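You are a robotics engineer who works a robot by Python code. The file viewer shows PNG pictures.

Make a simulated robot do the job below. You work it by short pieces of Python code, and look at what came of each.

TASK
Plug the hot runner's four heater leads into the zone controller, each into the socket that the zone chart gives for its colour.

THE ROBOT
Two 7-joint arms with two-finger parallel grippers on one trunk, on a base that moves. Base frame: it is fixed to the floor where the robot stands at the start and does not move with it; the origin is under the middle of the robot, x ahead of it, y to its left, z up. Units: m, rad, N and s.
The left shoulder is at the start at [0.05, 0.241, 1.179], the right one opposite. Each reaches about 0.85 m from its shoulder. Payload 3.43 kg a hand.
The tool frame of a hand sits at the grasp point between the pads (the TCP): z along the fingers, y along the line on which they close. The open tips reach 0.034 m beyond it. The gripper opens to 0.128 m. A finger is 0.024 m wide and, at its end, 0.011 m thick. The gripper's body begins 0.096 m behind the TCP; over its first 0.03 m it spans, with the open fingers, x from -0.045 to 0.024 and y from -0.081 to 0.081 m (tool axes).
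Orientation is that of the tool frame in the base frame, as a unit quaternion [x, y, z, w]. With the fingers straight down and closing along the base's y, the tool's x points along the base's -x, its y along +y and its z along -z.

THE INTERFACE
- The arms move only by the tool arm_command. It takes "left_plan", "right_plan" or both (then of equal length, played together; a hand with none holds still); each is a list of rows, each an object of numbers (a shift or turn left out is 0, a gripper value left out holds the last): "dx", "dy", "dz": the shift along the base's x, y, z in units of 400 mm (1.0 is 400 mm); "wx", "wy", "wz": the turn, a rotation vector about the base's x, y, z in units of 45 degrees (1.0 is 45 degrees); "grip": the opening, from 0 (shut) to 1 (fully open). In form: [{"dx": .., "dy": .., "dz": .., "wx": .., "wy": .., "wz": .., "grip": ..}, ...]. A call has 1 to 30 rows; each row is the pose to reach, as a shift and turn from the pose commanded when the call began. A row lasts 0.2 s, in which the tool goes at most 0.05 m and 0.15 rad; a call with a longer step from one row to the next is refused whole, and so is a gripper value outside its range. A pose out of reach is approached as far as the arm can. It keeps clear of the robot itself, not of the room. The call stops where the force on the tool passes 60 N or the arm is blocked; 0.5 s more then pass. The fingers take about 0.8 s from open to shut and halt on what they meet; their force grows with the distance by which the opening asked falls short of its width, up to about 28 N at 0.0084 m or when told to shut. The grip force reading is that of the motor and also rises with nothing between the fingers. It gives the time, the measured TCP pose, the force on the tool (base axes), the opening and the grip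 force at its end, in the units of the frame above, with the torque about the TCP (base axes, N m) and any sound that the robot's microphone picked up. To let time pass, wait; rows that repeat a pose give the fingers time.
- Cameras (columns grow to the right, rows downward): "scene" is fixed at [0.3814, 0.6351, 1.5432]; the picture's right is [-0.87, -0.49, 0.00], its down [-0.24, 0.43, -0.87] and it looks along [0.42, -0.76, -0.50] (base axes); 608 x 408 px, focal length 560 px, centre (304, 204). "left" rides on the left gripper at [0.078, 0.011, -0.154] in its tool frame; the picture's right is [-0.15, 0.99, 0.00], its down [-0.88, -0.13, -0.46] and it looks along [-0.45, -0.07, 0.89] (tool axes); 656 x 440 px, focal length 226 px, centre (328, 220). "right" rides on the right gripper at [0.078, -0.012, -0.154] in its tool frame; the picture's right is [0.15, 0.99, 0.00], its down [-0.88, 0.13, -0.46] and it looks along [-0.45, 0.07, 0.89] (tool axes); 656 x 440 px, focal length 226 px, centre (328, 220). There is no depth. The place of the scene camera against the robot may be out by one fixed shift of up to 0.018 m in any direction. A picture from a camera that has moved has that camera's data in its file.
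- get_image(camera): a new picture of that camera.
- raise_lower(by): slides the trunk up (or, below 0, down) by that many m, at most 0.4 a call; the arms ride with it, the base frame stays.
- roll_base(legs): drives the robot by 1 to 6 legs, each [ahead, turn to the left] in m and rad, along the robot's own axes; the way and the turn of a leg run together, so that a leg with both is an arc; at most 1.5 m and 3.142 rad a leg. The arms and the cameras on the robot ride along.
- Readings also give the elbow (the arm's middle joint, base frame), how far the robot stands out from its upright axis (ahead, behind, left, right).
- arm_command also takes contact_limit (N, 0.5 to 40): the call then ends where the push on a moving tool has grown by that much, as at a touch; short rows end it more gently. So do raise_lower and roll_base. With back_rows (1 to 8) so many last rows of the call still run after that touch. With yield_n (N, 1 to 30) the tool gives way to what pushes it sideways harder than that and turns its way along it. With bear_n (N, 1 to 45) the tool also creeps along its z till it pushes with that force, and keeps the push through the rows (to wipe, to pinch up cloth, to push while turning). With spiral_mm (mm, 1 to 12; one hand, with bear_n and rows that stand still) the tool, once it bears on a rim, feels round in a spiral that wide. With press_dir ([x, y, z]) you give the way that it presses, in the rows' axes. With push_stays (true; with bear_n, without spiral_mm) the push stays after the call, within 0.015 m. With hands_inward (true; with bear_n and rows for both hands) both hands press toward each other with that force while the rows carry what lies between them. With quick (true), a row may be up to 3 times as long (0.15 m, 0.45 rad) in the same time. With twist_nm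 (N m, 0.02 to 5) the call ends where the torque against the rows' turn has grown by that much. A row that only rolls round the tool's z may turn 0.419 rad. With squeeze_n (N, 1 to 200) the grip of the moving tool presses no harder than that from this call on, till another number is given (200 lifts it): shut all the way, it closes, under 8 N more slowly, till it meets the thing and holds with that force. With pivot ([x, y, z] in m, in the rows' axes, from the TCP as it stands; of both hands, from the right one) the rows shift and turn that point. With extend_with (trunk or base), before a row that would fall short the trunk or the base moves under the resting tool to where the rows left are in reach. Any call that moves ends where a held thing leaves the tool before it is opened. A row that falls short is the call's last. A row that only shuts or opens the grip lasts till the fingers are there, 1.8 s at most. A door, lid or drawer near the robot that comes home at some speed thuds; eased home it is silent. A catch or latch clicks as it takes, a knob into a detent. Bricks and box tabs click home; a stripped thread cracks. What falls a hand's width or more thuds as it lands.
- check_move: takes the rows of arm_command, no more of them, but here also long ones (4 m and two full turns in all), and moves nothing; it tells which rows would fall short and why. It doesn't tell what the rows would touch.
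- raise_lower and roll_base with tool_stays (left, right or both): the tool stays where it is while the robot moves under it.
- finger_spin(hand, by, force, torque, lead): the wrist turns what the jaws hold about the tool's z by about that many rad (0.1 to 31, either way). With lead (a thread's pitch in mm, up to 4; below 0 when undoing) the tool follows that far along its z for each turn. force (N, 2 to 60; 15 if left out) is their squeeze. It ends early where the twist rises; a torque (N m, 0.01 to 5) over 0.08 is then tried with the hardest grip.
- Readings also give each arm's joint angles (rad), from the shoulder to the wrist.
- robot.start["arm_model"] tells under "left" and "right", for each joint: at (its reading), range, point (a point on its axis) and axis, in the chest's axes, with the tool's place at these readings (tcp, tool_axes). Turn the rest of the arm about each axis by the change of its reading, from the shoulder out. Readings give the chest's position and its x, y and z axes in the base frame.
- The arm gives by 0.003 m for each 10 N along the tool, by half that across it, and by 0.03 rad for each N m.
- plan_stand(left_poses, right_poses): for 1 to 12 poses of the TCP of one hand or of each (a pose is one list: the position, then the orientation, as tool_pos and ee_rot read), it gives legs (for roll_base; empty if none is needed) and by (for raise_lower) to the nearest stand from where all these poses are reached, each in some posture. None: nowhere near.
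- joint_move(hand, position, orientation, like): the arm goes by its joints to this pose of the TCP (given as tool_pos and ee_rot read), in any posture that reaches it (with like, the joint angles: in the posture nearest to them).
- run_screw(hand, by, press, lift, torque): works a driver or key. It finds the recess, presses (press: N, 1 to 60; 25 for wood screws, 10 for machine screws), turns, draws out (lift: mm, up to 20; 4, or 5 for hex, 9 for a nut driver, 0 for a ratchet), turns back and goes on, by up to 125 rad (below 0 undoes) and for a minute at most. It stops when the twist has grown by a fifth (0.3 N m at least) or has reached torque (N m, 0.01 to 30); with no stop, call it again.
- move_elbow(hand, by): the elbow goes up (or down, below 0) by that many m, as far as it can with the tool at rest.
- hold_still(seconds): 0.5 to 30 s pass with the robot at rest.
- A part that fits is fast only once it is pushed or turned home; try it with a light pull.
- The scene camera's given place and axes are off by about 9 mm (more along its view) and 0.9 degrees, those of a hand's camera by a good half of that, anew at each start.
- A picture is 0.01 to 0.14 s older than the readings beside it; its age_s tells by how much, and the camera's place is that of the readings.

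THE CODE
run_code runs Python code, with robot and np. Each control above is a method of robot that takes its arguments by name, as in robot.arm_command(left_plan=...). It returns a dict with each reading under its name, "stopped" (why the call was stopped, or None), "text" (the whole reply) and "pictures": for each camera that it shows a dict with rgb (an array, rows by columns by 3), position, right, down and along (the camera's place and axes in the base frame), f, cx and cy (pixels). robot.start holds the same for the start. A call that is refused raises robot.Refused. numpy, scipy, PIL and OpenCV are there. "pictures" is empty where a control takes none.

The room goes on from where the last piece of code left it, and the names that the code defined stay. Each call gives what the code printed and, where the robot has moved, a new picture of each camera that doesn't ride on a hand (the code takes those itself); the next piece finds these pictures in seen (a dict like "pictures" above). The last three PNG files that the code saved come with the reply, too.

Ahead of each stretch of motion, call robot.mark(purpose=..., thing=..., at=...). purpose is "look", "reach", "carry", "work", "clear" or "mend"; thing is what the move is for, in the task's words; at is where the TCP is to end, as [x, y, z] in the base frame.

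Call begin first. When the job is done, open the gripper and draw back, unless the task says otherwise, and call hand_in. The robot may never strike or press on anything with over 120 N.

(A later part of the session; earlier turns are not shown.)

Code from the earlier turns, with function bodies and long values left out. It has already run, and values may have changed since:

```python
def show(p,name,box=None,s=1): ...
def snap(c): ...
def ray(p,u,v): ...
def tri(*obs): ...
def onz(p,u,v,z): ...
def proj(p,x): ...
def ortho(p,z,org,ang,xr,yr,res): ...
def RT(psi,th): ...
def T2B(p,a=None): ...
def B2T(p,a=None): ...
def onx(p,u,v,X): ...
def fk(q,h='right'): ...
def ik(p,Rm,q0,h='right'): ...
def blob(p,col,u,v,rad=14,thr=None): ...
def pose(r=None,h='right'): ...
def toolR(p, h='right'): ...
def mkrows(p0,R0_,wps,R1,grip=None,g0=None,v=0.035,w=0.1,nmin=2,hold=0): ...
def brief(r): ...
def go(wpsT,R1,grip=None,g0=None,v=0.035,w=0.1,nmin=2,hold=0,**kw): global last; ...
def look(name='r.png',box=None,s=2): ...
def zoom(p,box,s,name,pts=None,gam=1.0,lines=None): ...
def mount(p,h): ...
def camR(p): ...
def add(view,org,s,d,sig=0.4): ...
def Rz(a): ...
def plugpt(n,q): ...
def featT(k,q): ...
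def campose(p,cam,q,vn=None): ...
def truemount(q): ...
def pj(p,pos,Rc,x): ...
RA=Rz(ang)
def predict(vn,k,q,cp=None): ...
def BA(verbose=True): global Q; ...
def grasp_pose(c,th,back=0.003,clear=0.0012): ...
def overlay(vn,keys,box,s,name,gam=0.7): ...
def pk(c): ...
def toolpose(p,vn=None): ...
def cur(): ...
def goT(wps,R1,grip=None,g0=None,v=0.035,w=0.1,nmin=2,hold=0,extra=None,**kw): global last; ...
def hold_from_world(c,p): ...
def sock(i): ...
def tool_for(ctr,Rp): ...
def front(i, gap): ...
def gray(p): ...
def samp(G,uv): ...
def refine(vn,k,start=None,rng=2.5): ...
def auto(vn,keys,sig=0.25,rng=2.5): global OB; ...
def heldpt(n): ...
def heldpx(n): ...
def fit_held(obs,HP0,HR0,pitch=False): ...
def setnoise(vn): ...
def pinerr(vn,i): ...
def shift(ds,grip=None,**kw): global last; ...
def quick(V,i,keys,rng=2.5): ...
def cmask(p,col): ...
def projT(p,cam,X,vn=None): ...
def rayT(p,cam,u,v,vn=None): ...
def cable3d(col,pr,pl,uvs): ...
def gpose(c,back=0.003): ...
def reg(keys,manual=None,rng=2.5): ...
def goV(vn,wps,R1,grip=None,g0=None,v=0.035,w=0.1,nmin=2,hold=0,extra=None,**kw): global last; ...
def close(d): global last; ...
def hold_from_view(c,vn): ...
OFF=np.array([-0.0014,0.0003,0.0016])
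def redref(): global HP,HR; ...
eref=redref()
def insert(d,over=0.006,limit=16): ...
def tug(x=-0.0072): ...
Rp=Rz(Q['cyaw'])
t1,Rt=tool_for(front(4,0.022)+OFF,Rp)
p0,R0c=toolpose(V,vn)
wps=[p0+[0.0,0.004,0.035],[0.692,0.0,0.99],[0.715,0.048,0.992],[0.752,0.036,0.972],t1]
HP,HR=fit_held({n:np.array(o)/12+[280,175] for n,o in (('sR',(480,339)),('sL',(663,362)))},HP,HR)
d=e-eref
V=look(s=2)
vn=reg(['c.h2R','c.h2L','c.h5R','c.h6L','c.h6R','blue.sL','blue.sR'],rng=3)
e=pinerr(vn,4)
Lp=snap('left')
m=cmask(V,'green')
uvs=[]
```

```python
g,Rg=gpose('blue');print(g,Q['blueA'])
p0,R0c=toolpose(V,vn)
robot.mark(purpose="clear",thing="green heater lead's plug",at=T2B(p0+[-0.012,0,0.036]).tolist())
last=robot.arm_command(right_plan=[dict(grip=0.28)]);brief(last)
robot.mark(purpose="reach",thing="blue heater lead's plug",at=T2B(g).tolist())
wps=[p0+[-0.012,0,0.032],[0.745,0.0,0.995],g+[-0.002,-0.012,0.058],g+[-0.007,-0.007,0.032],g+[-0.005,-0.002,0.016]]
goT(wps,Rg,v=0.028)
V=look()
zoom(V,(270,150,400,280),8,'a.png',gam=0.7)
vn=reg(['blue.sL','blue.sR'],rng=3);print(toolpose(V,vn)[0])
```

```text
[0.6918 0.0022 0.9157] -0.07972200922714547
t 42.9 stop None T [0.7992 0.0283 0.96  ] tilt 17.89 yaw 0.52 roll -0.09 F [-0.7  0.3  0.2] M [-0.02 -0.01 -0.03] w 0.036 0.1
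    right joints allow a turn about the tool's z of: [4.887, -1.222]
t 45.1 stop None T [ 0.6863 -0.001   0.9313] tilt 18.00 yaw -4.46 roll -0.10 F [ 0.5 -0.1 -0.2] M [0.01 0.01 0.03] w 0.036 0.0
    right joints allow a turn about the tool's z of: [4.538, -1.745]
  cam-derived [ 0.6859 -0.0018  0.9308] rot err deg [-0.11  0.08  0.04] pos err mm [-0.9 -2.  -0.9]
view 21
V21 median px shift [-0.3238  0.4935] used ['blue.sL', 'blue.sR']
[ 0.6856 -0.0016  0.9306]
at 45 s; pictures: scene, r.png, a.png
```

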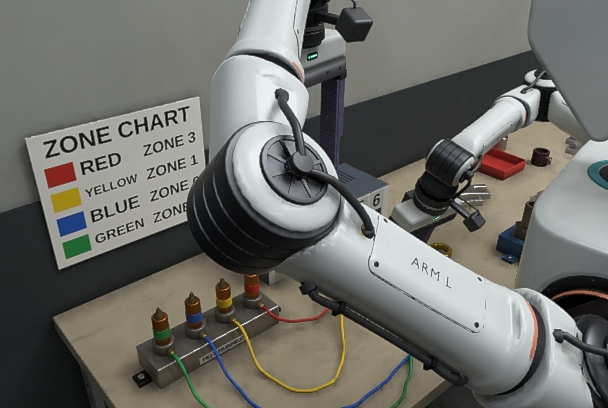

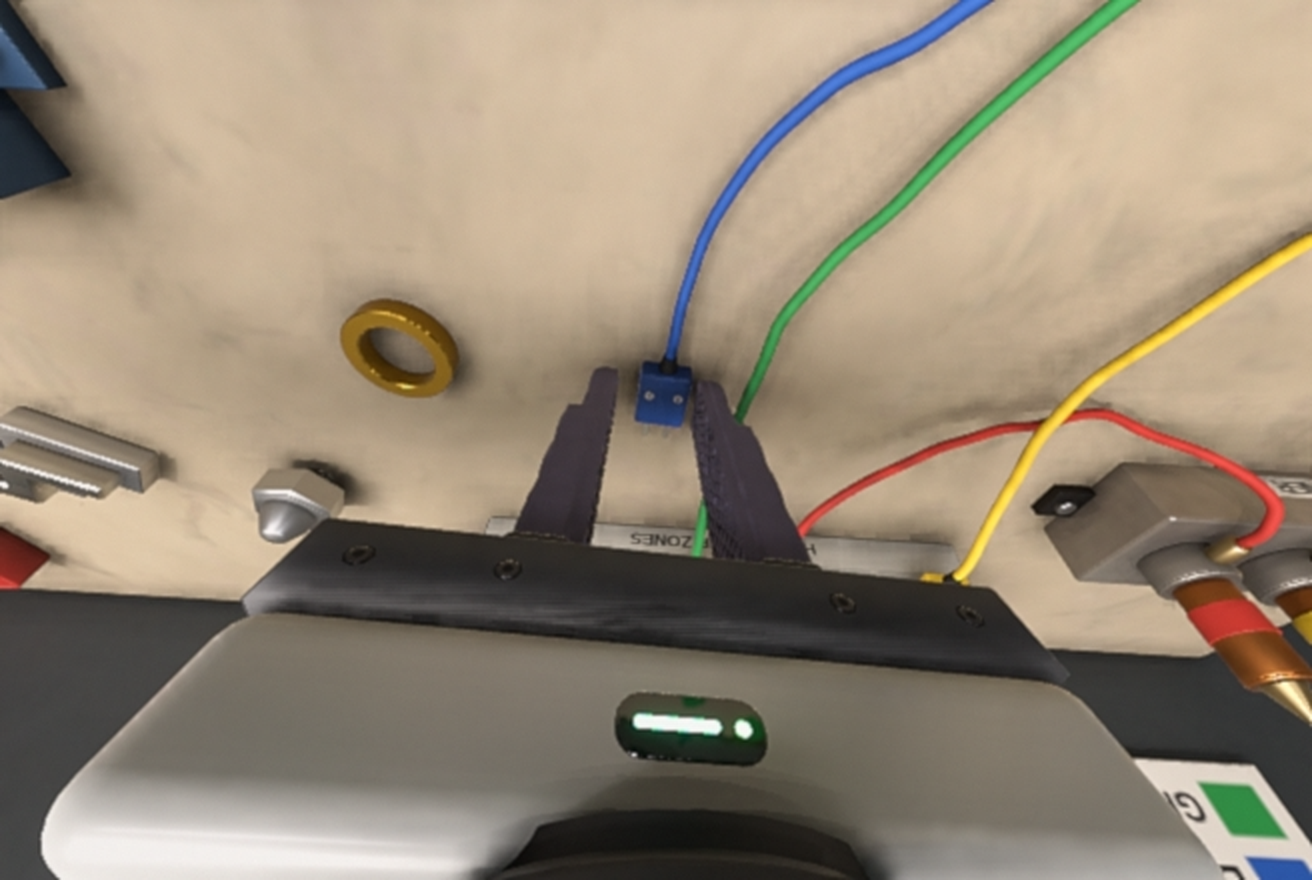

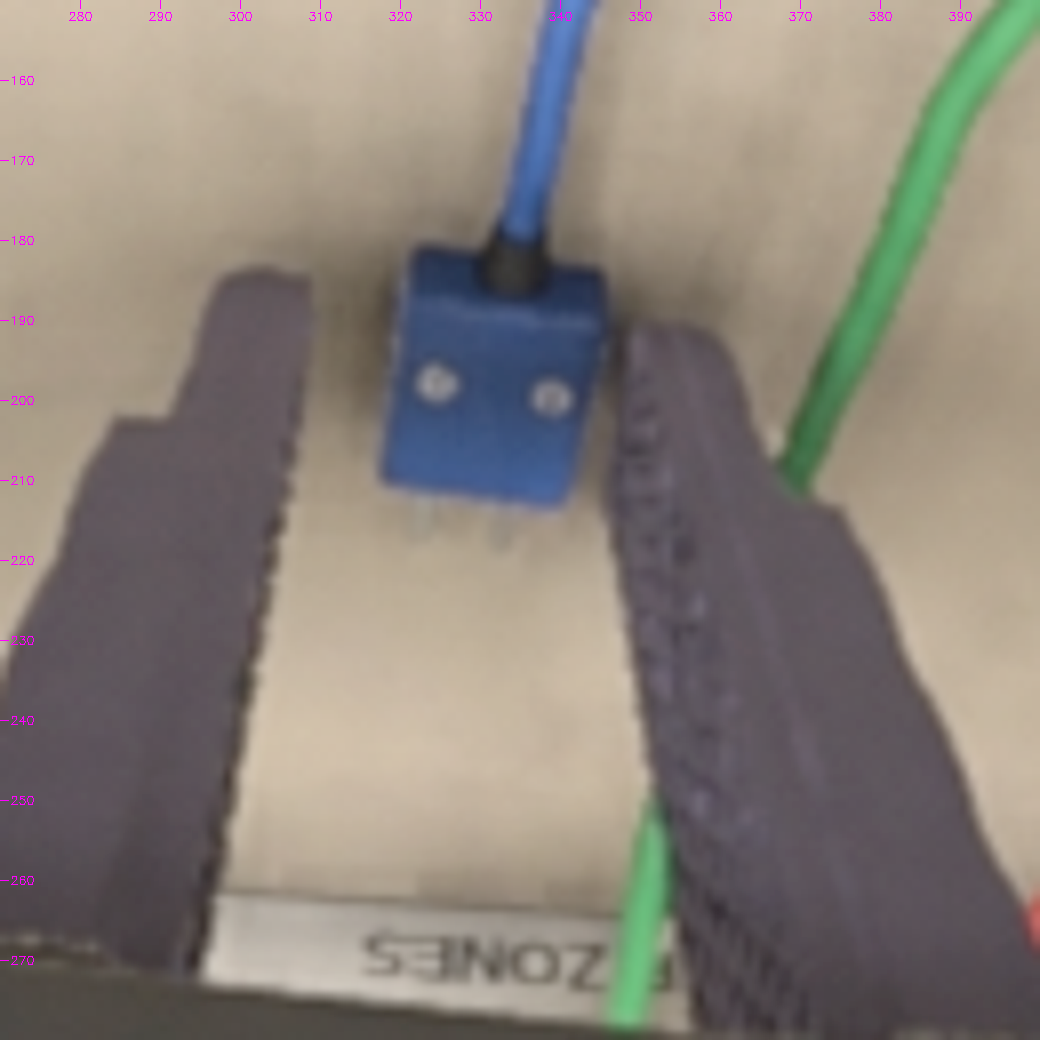

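```python
g,Rg=gpose('blue');print(g)
pp=toolpose(V,vn)[0]
goV(vn,[[0.5*(pp[0]+g[0]),g[1]-0.0005,0.5*(pp[2]+g[2])+0.001],g],Rg,v=0.008,contact_limit=4)
Vpre=look('a.png',box=(270,150,400,280),s=8)
vn=reg(['blue.sL','blue.sR'],rng=3);pp=toolpose(Vpre,vn)[0];print(pp,g-pp)
if np.abs(g-pp).max()<0.002:
    close(g-pp)
    V=look(box=(270,150,400,280),s=8)
```

```text
[0.6918 0.0021 0.9157]
t 46.2 stop None T [0.6942 0.0041 0.9166] tilt 17.88 yaw -4.58 roll -0.10 F [-0.5 -0.4  0.3] M [-0.    0.01 -0.03] w 0.036 0.1
    right joints allow a turn about the tool's z of: [4.538, -1.745]
  cam-derived [0.6926 0.003  0.9167] rot err deg [-0.08  0.06  0.09] pos err mm [0.8 0.8 1. ]
view 22
V22 median px shift [-0.4185 -0.0783] used ['blue.sL', 'blue.sR']
[0.6926 0.0033 0.9167] [-0.0008 -0.0011 -0.001 ]
t 47.0 stop None T [0.6923 0.003  0.9165] tilt 18.08 yaw -4.42 roll 0.15 F [ 0.3 -0.2 -0.1] M [0.03 0.   0.01] w 0.0237 28.0
    right joints allow a turn about the tool's z of: [4.538, -1.745]
view 23
at 47 s; pictures: scene, a.png, r.png
```

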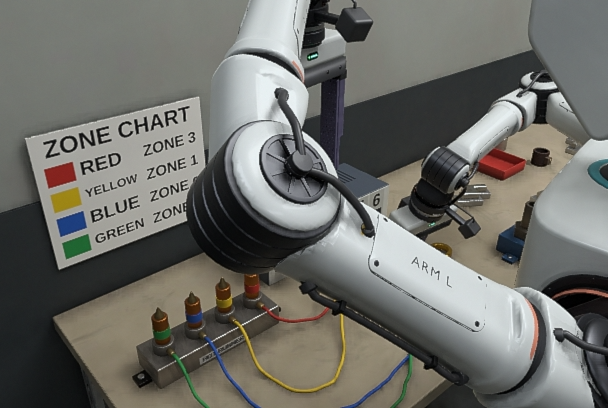

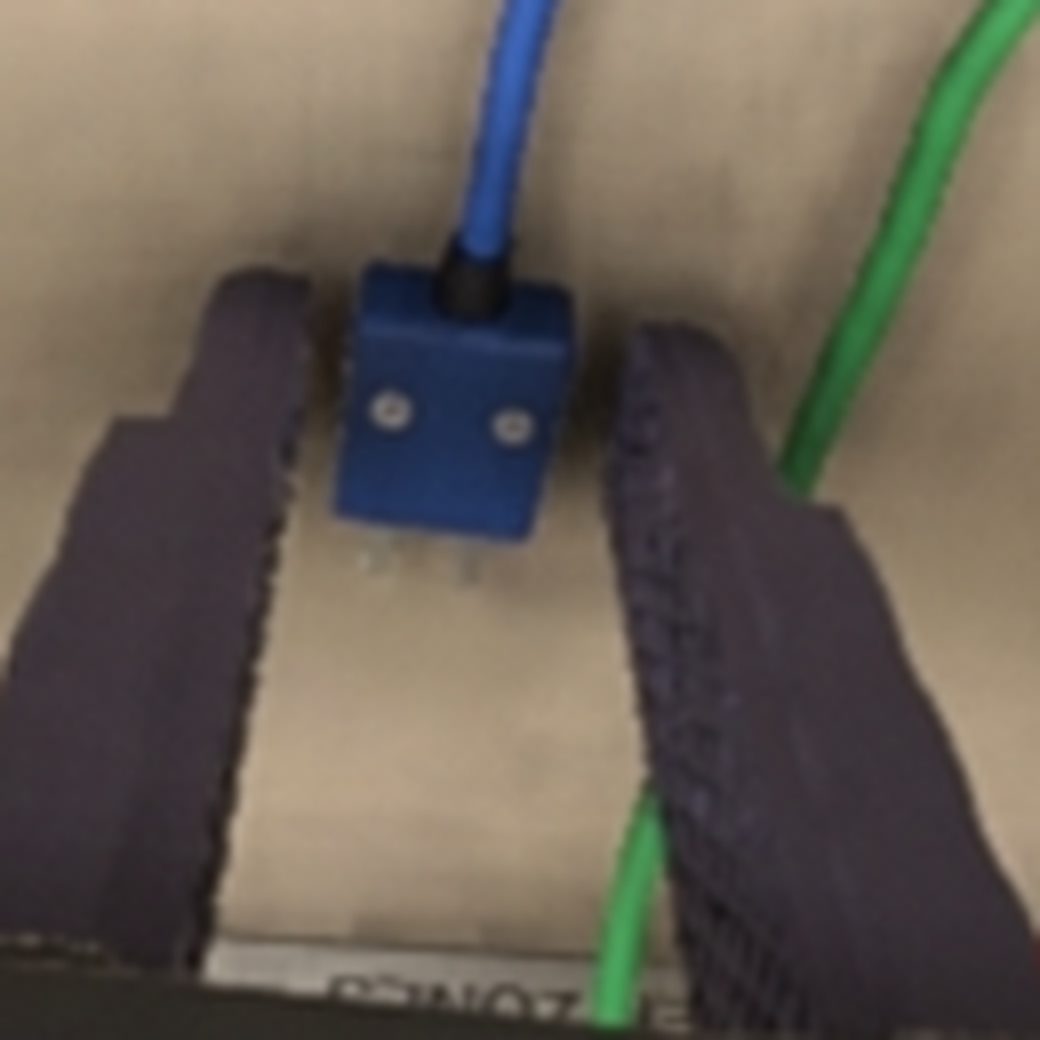

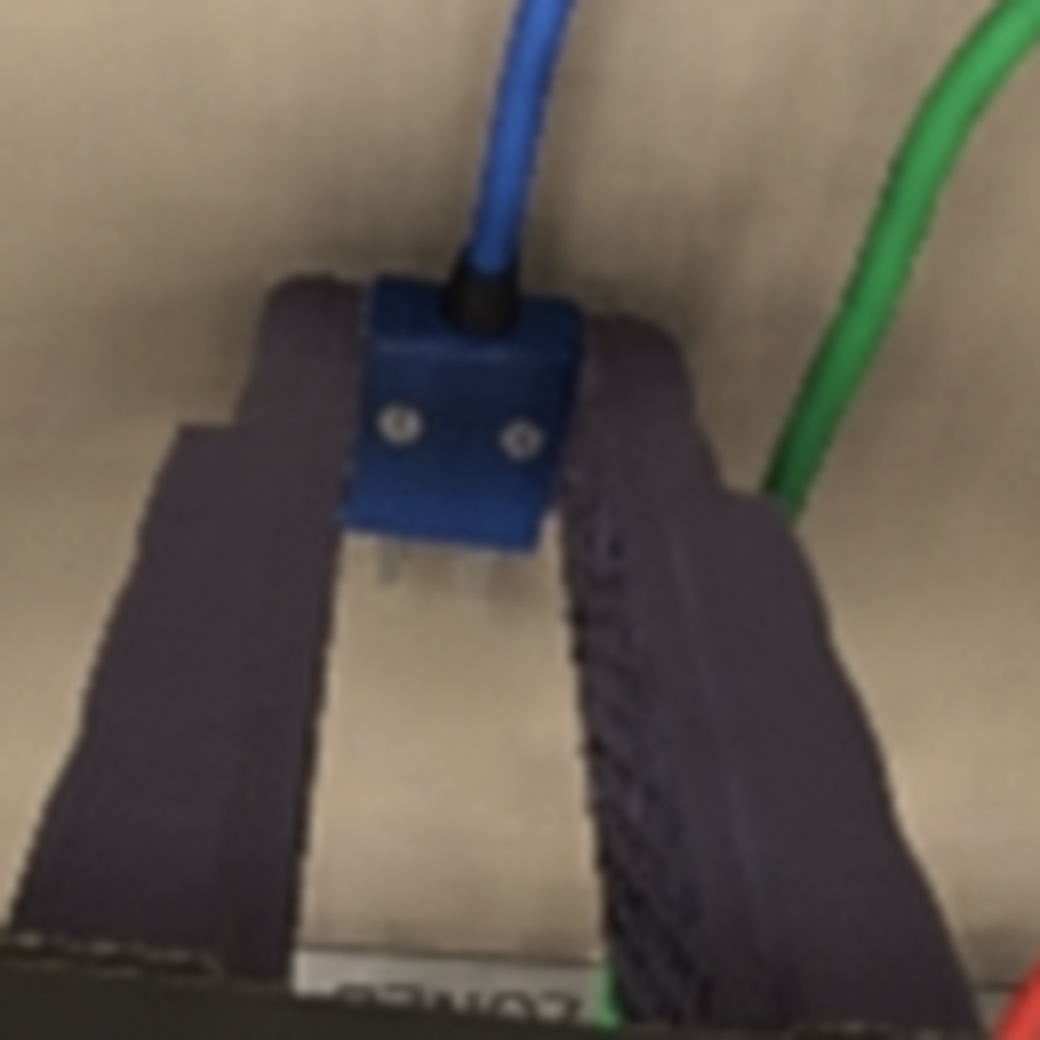

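```python
HP=np.array([-0.0041,0,0.0332])
_,HR=hold_from_view('blue',vn)
HP,HR=fit_held({n:np.array(o)/8+[270,150] for n,o in (('sR',(399,424)),('sL',(521,439)))},HP,HR);print(HP)
Rp=Rz(Q['cyaw'])
t1,Rt=tool_for(front(6,0.022)+OFF,Rp);print(t1)
p0,R0c=cur()
wps=[p0+[0.004,-0.011,0.02],[0.725,-0.052,0.958],t1]
robot.mark(purpose="carry",thing="blue heater lead's plug to zone 6",at=T2B(tool_for(front(6,0)+OFF,Rp)[0]).tolist())
goT(wps,Rt,v=0.022)
V=look()
zoom(V,(280,175,370,255),12,'a.png',gam=0.7)
vn=reg(['c.h6L','c.h6R','c.h5L','c.h2L','c.h2R'],rng=3)
e=pinerr(vn,6);d=e-eref;print('to go',d*1000)
```

```text
held shift (plug axes, mm) [-0.2628 -0.1371 -0.0432] pitch -0.002279433985818774 res 0.2628079464059431
[-0.0038 -0.0001  0.0332]
[ 0.7777 -0.0742  0.9599]
t 49.1 stop None T [ 0.7772 -0.0747  0.9604] tilt 18.01 yaw 0.39 roll -0.05 F [ 0.2  0.5 -0.3] M [-0.01 -0.01  0.02] w 0.0237 27.8
    right joints allow a turn about the tool's z of: [4.887, -1.047]
  cam-derived [ 0.776  -0.0744  0.9603] rot err deg [ 0.1   0.02 -0.41] pos err mm [-1.7 -0.2  0.4]
view 24
V24 median px shift [1.1613 0.0268] used ['c.h6L', 'c.h6R', 'c.h2L', 'c.h2R']
socket - pin tips (mm) [10.0746  0.6739 -2.1031] plug rot (deg) [-0.0276 -0.0354 -0.3769]
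to go [22.8032  1.0382 -0.2557]
at 49 s; pictures: scene, r.png, a.png
```

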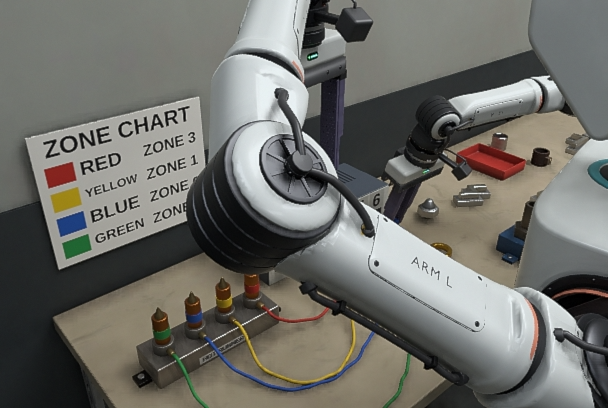

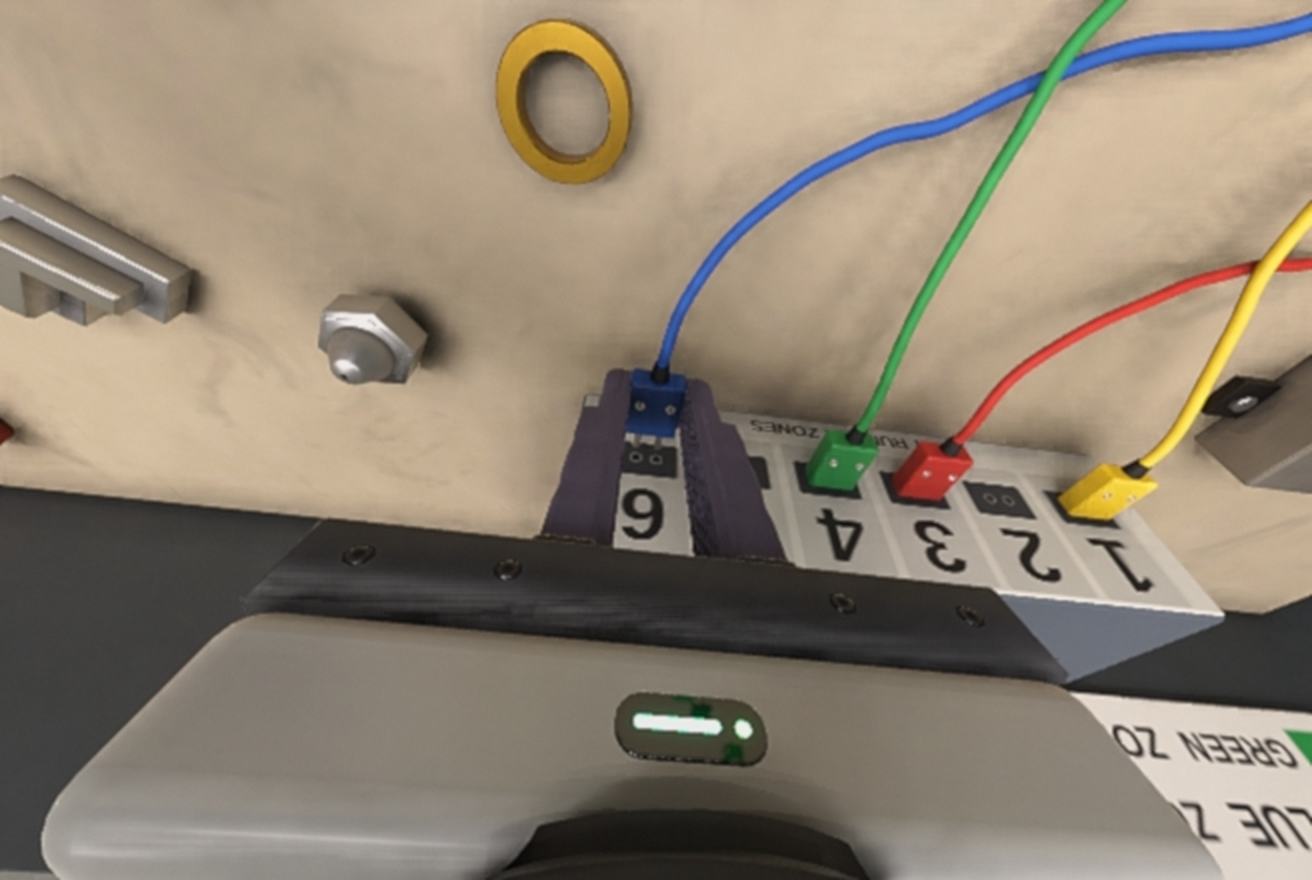

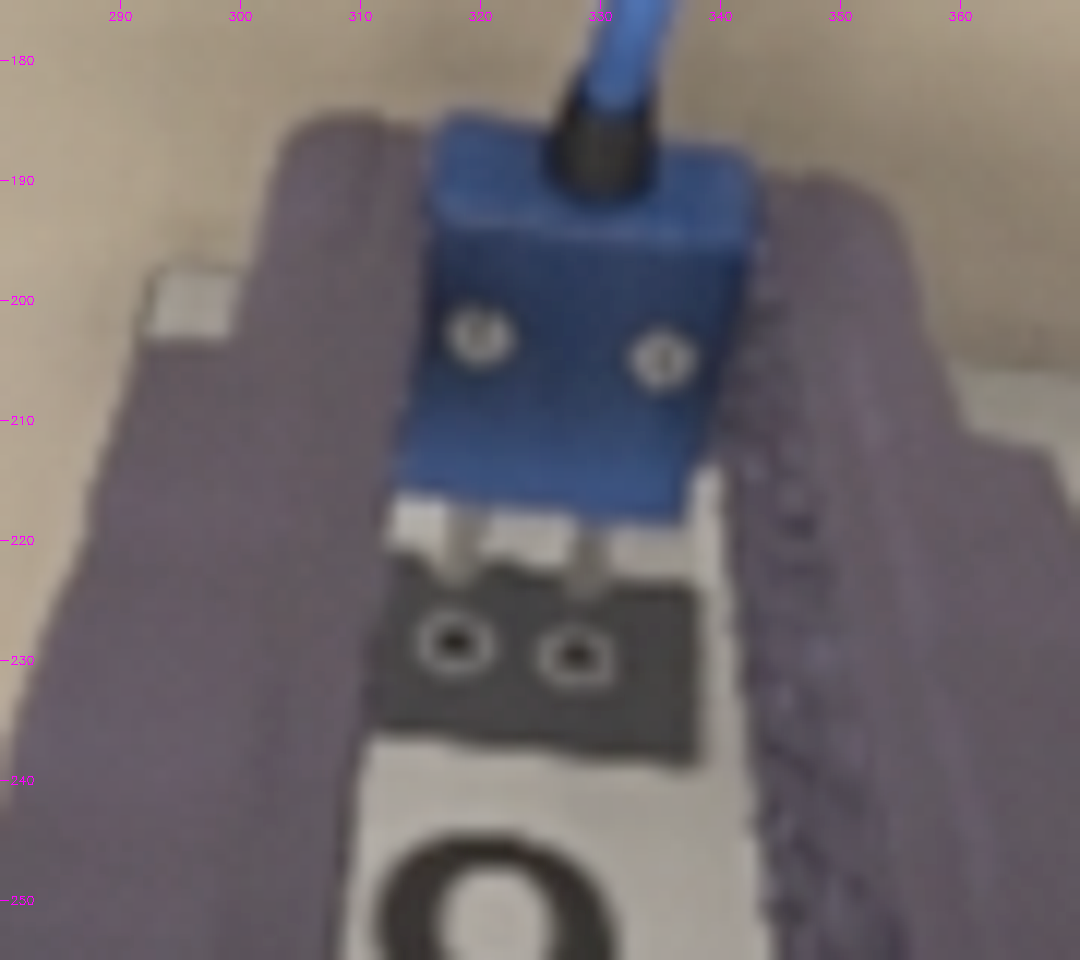

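```python
robot.mark(purpose="work",thing="blue heater lead's plug into zone 6",at=T2B(tool_for(front(6,0)+OFF,Rp)[0]).tolist())
insert(np.array([0.0224,0.0005,-0.0002]))
V=look(box=(280,175,370,255),s=12)
vn=reg(['c.h2R','c.h2L'],rng=3)
e=pinerr(vn,6);print('to go',(e-eref)*1000)
```

```text
t 52.0 stop None T [ 0.8003 -0.0734  0.9623] tilt 17.06 yaw 0.42 roll 0.01 F [-10.3   0.7  -1. ] M [ 0.04  0.27 -0.02] w 0.0237 28.4
    right joints allow a turn about the tool's z of: [5.061, -1.047]
    heard: snap
view 25
V25 median px shift [-0.9004 -0.054 ] used ['c.h2R', 'c.h2L']
socket - pin tips (mm) [-13.5264  -0.5995  -0.9631] plug rot (deg) [ 0.0449  0.9385 -0.1673]
to go [-0.7979 -0.2352  0.8843]
at 52 s; pictures: scene, r.png
```

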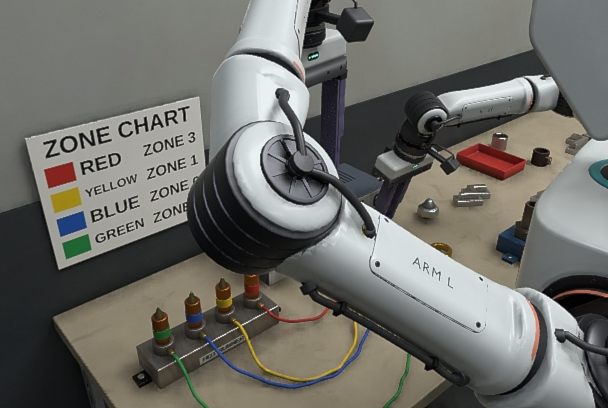

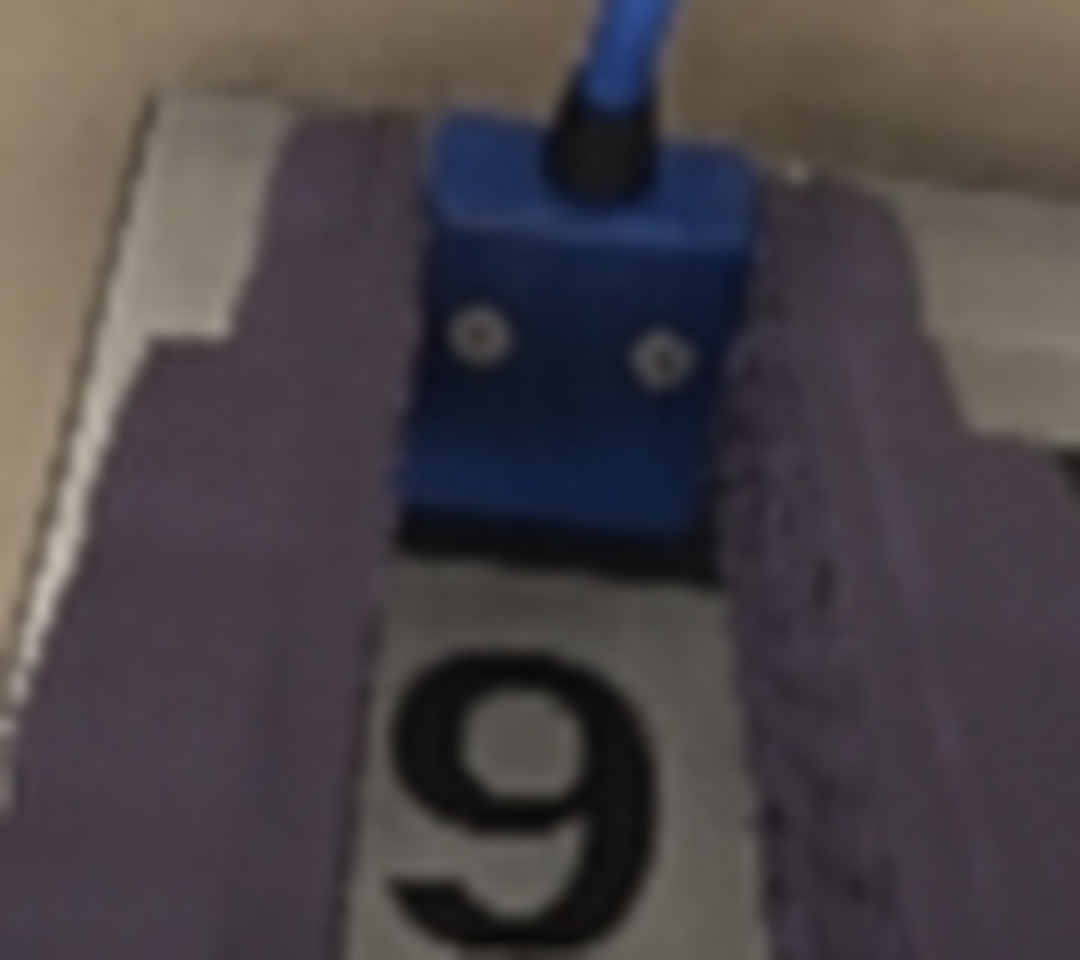

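```python
tug(-0.0068)
V=look(box=(280,175,370,255),s=12)
vn=reg(['c.h2R','c.h2L'],rng=3)
e=pinerr(vn,6);print('to go',(e-eref)*1000)
```

```text
t 53.1 stop None T [ 0.8009 -0.073   0.9601] tilt 18.10 yaw 0.30 roll 0.10 F [ 2.9  0.8 -1.1] M [ 0.03 -0.01  0.03] w 0.0237 28.2
    right joints allow a turn about the tool's z of: [4.887, -1.047]
view 26
V26 median px shift [0.7479 0.8365] used ['c.h2R', 'c.h2L']
socket - pin tips (mm) [-13.4546  -0.8105  -1.1002] plug rot (deg) [-0.0134 -0.1177 -0.4032]
to go [-0.726  -0.4461  0.7472]
at 53 s; pictures: scene, r.png
```

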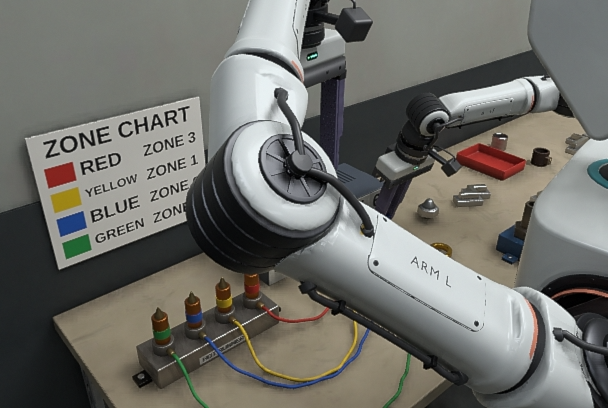

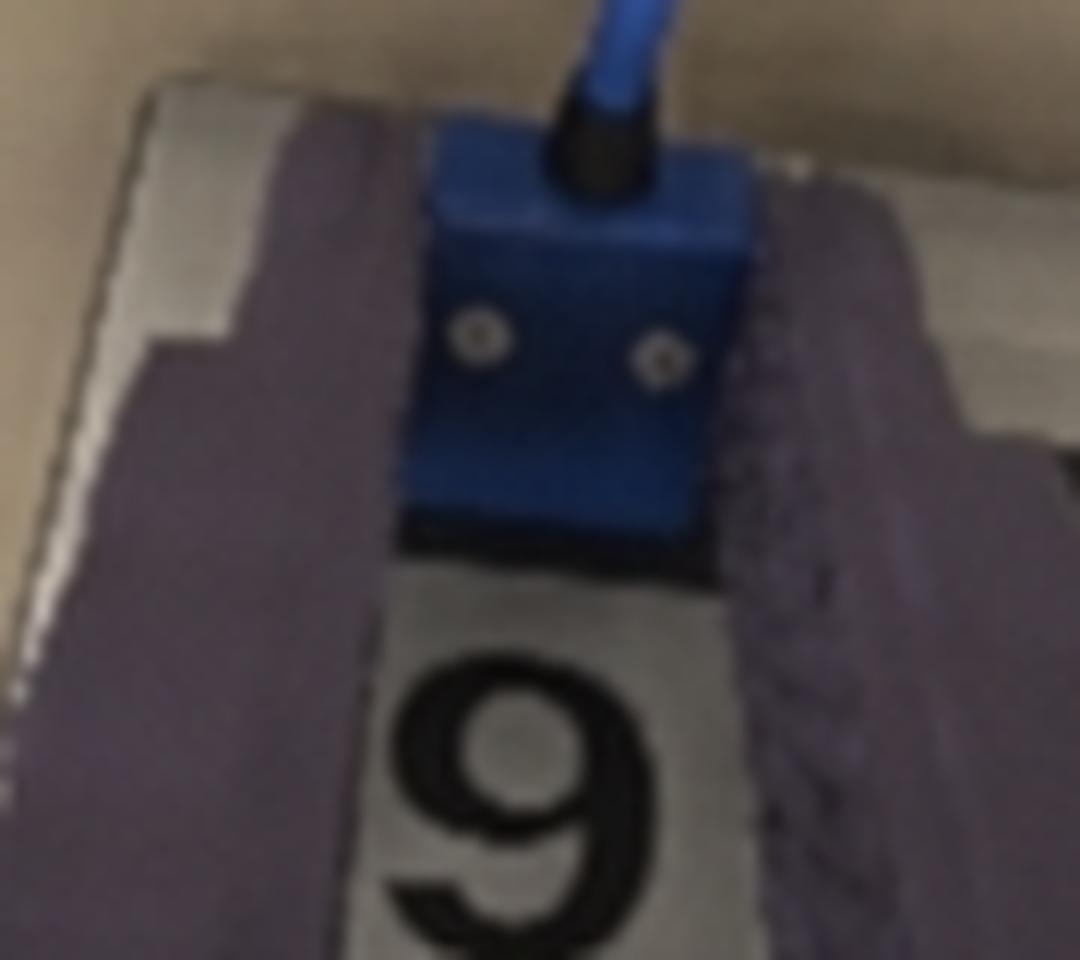

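```python
p0,R0c=toolpose(V,vn)
end=np.array([0.715,-0.06,1.07])
robot.mark(purpose="clear",thing="blue heater lead's plug",at=T2B(end).tolist())
last=robot.arm_command(right_plan=[dict(grip=0.3)]);brief(last)
p0,R0c=cur()
rows=mkrows(RA@p0,RA@R0c,[RA@(p0+[-0.013,0,0.036]),RA@end],RA@R0c,v=0.028)
n=len(rows)
for i,r_ in enumerate(rows): r_['grip']=float(np.interp(i,[1,n-1],[0.3,1.0]))
rows+=[dict(rows[-1])]
last=robot.arm_command(right_plan=rows);brief(last)
V=look()
zoom(V,(290,170,520,290),5,'a.png',gam=0.8)
Lp=snap('left');show(Lp,'l.png',s=2)
```

```text
t 53.9 stop None T [ 0.8007 -0.0734  0.9597] tilt 17.79 yaw 0.39 roll -0.20 F [ 0.1 -0.5 -0.6] M [-0.01 -0.01 -0.01] w 0.0377 0.0
    right joints allow a turn about the tool's z of: [4.887, -1.047]
t 55.7 stop None T [ 0.7157 -0.0608  1.074 ] tilt 17.92 yaw 0.37 roll -0.18 F [0.1 0.4 1.2] M [-0.02 -0.02 -0.03] w 0.1276 0.0
    right joints allow a turn about the tool's z of: [4.712, -1.222]
view 27
at 56 s; pictures: scene, r.png, a.png, l.png
```

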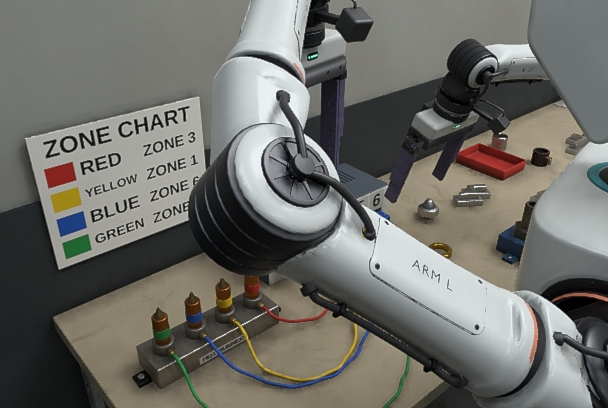

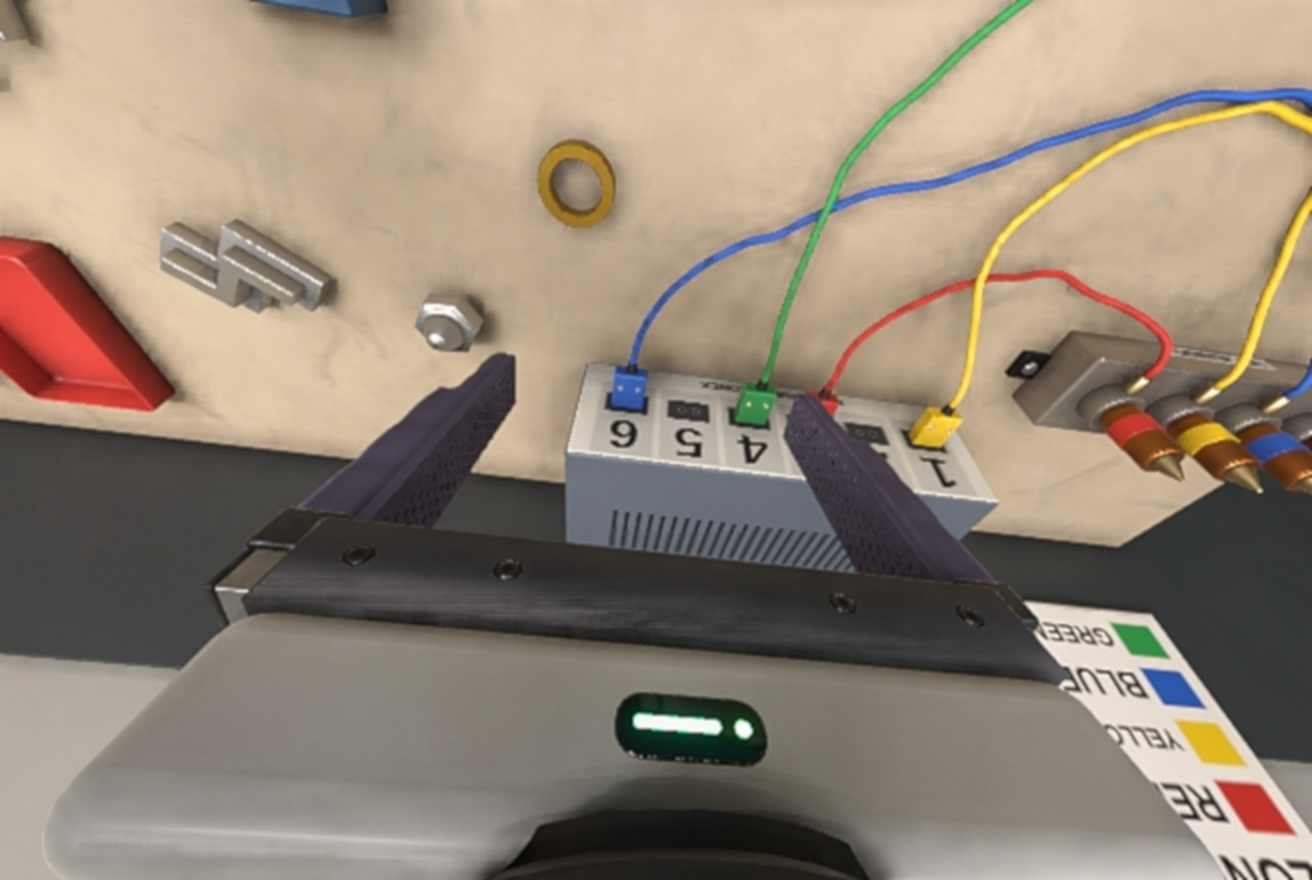

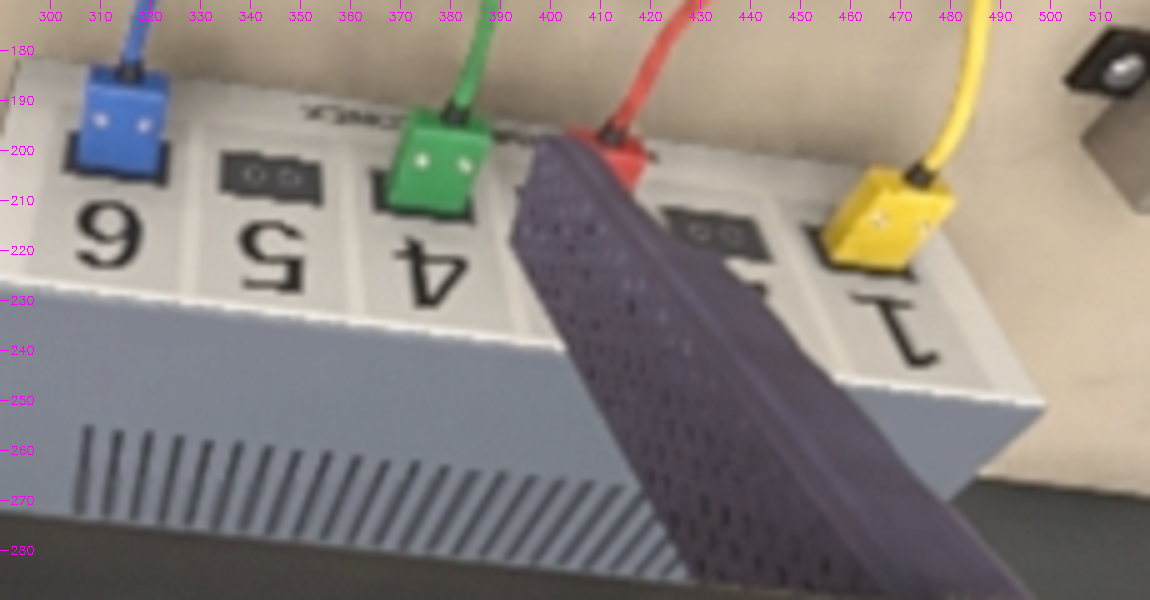

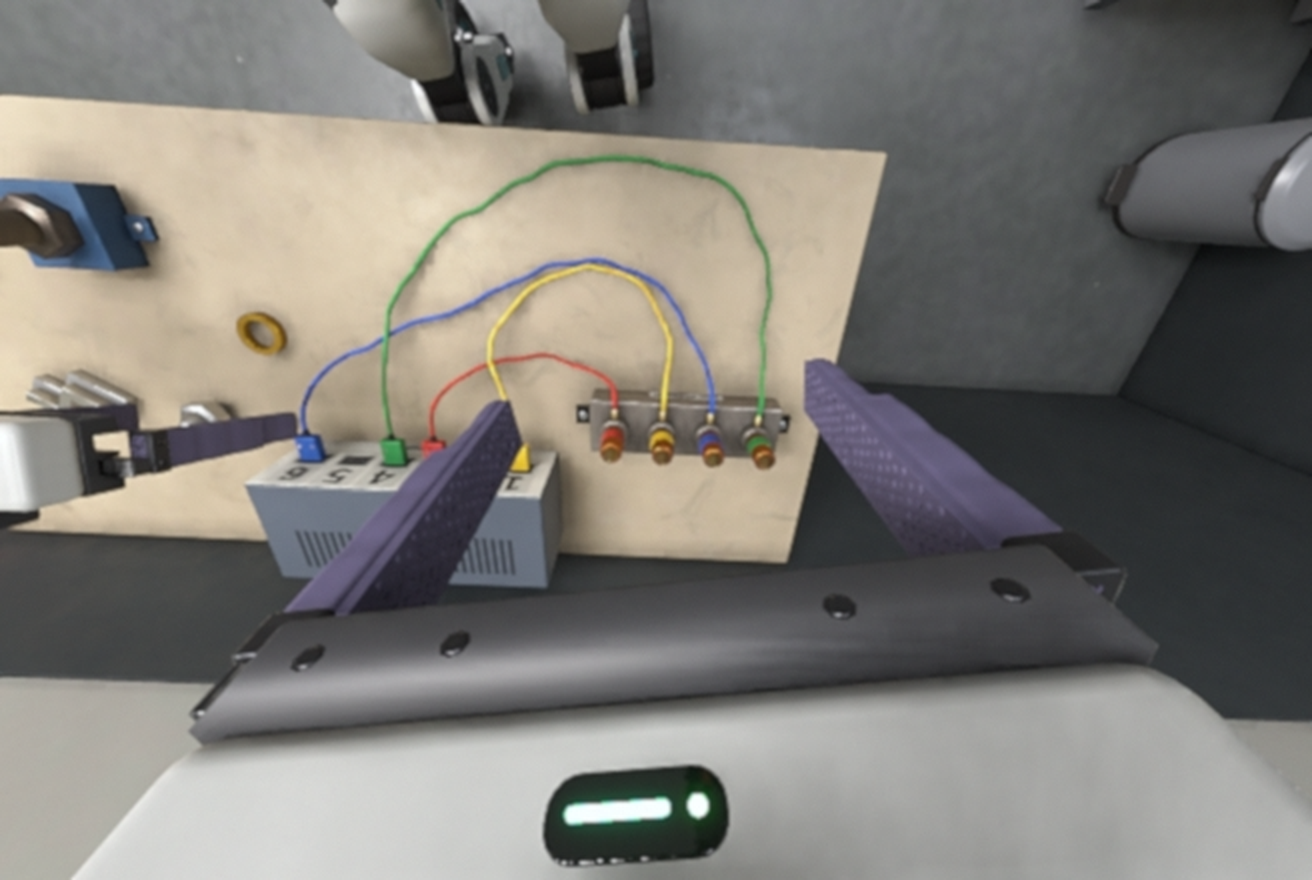

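Request:
hand_in()

```text
Handed in.
```

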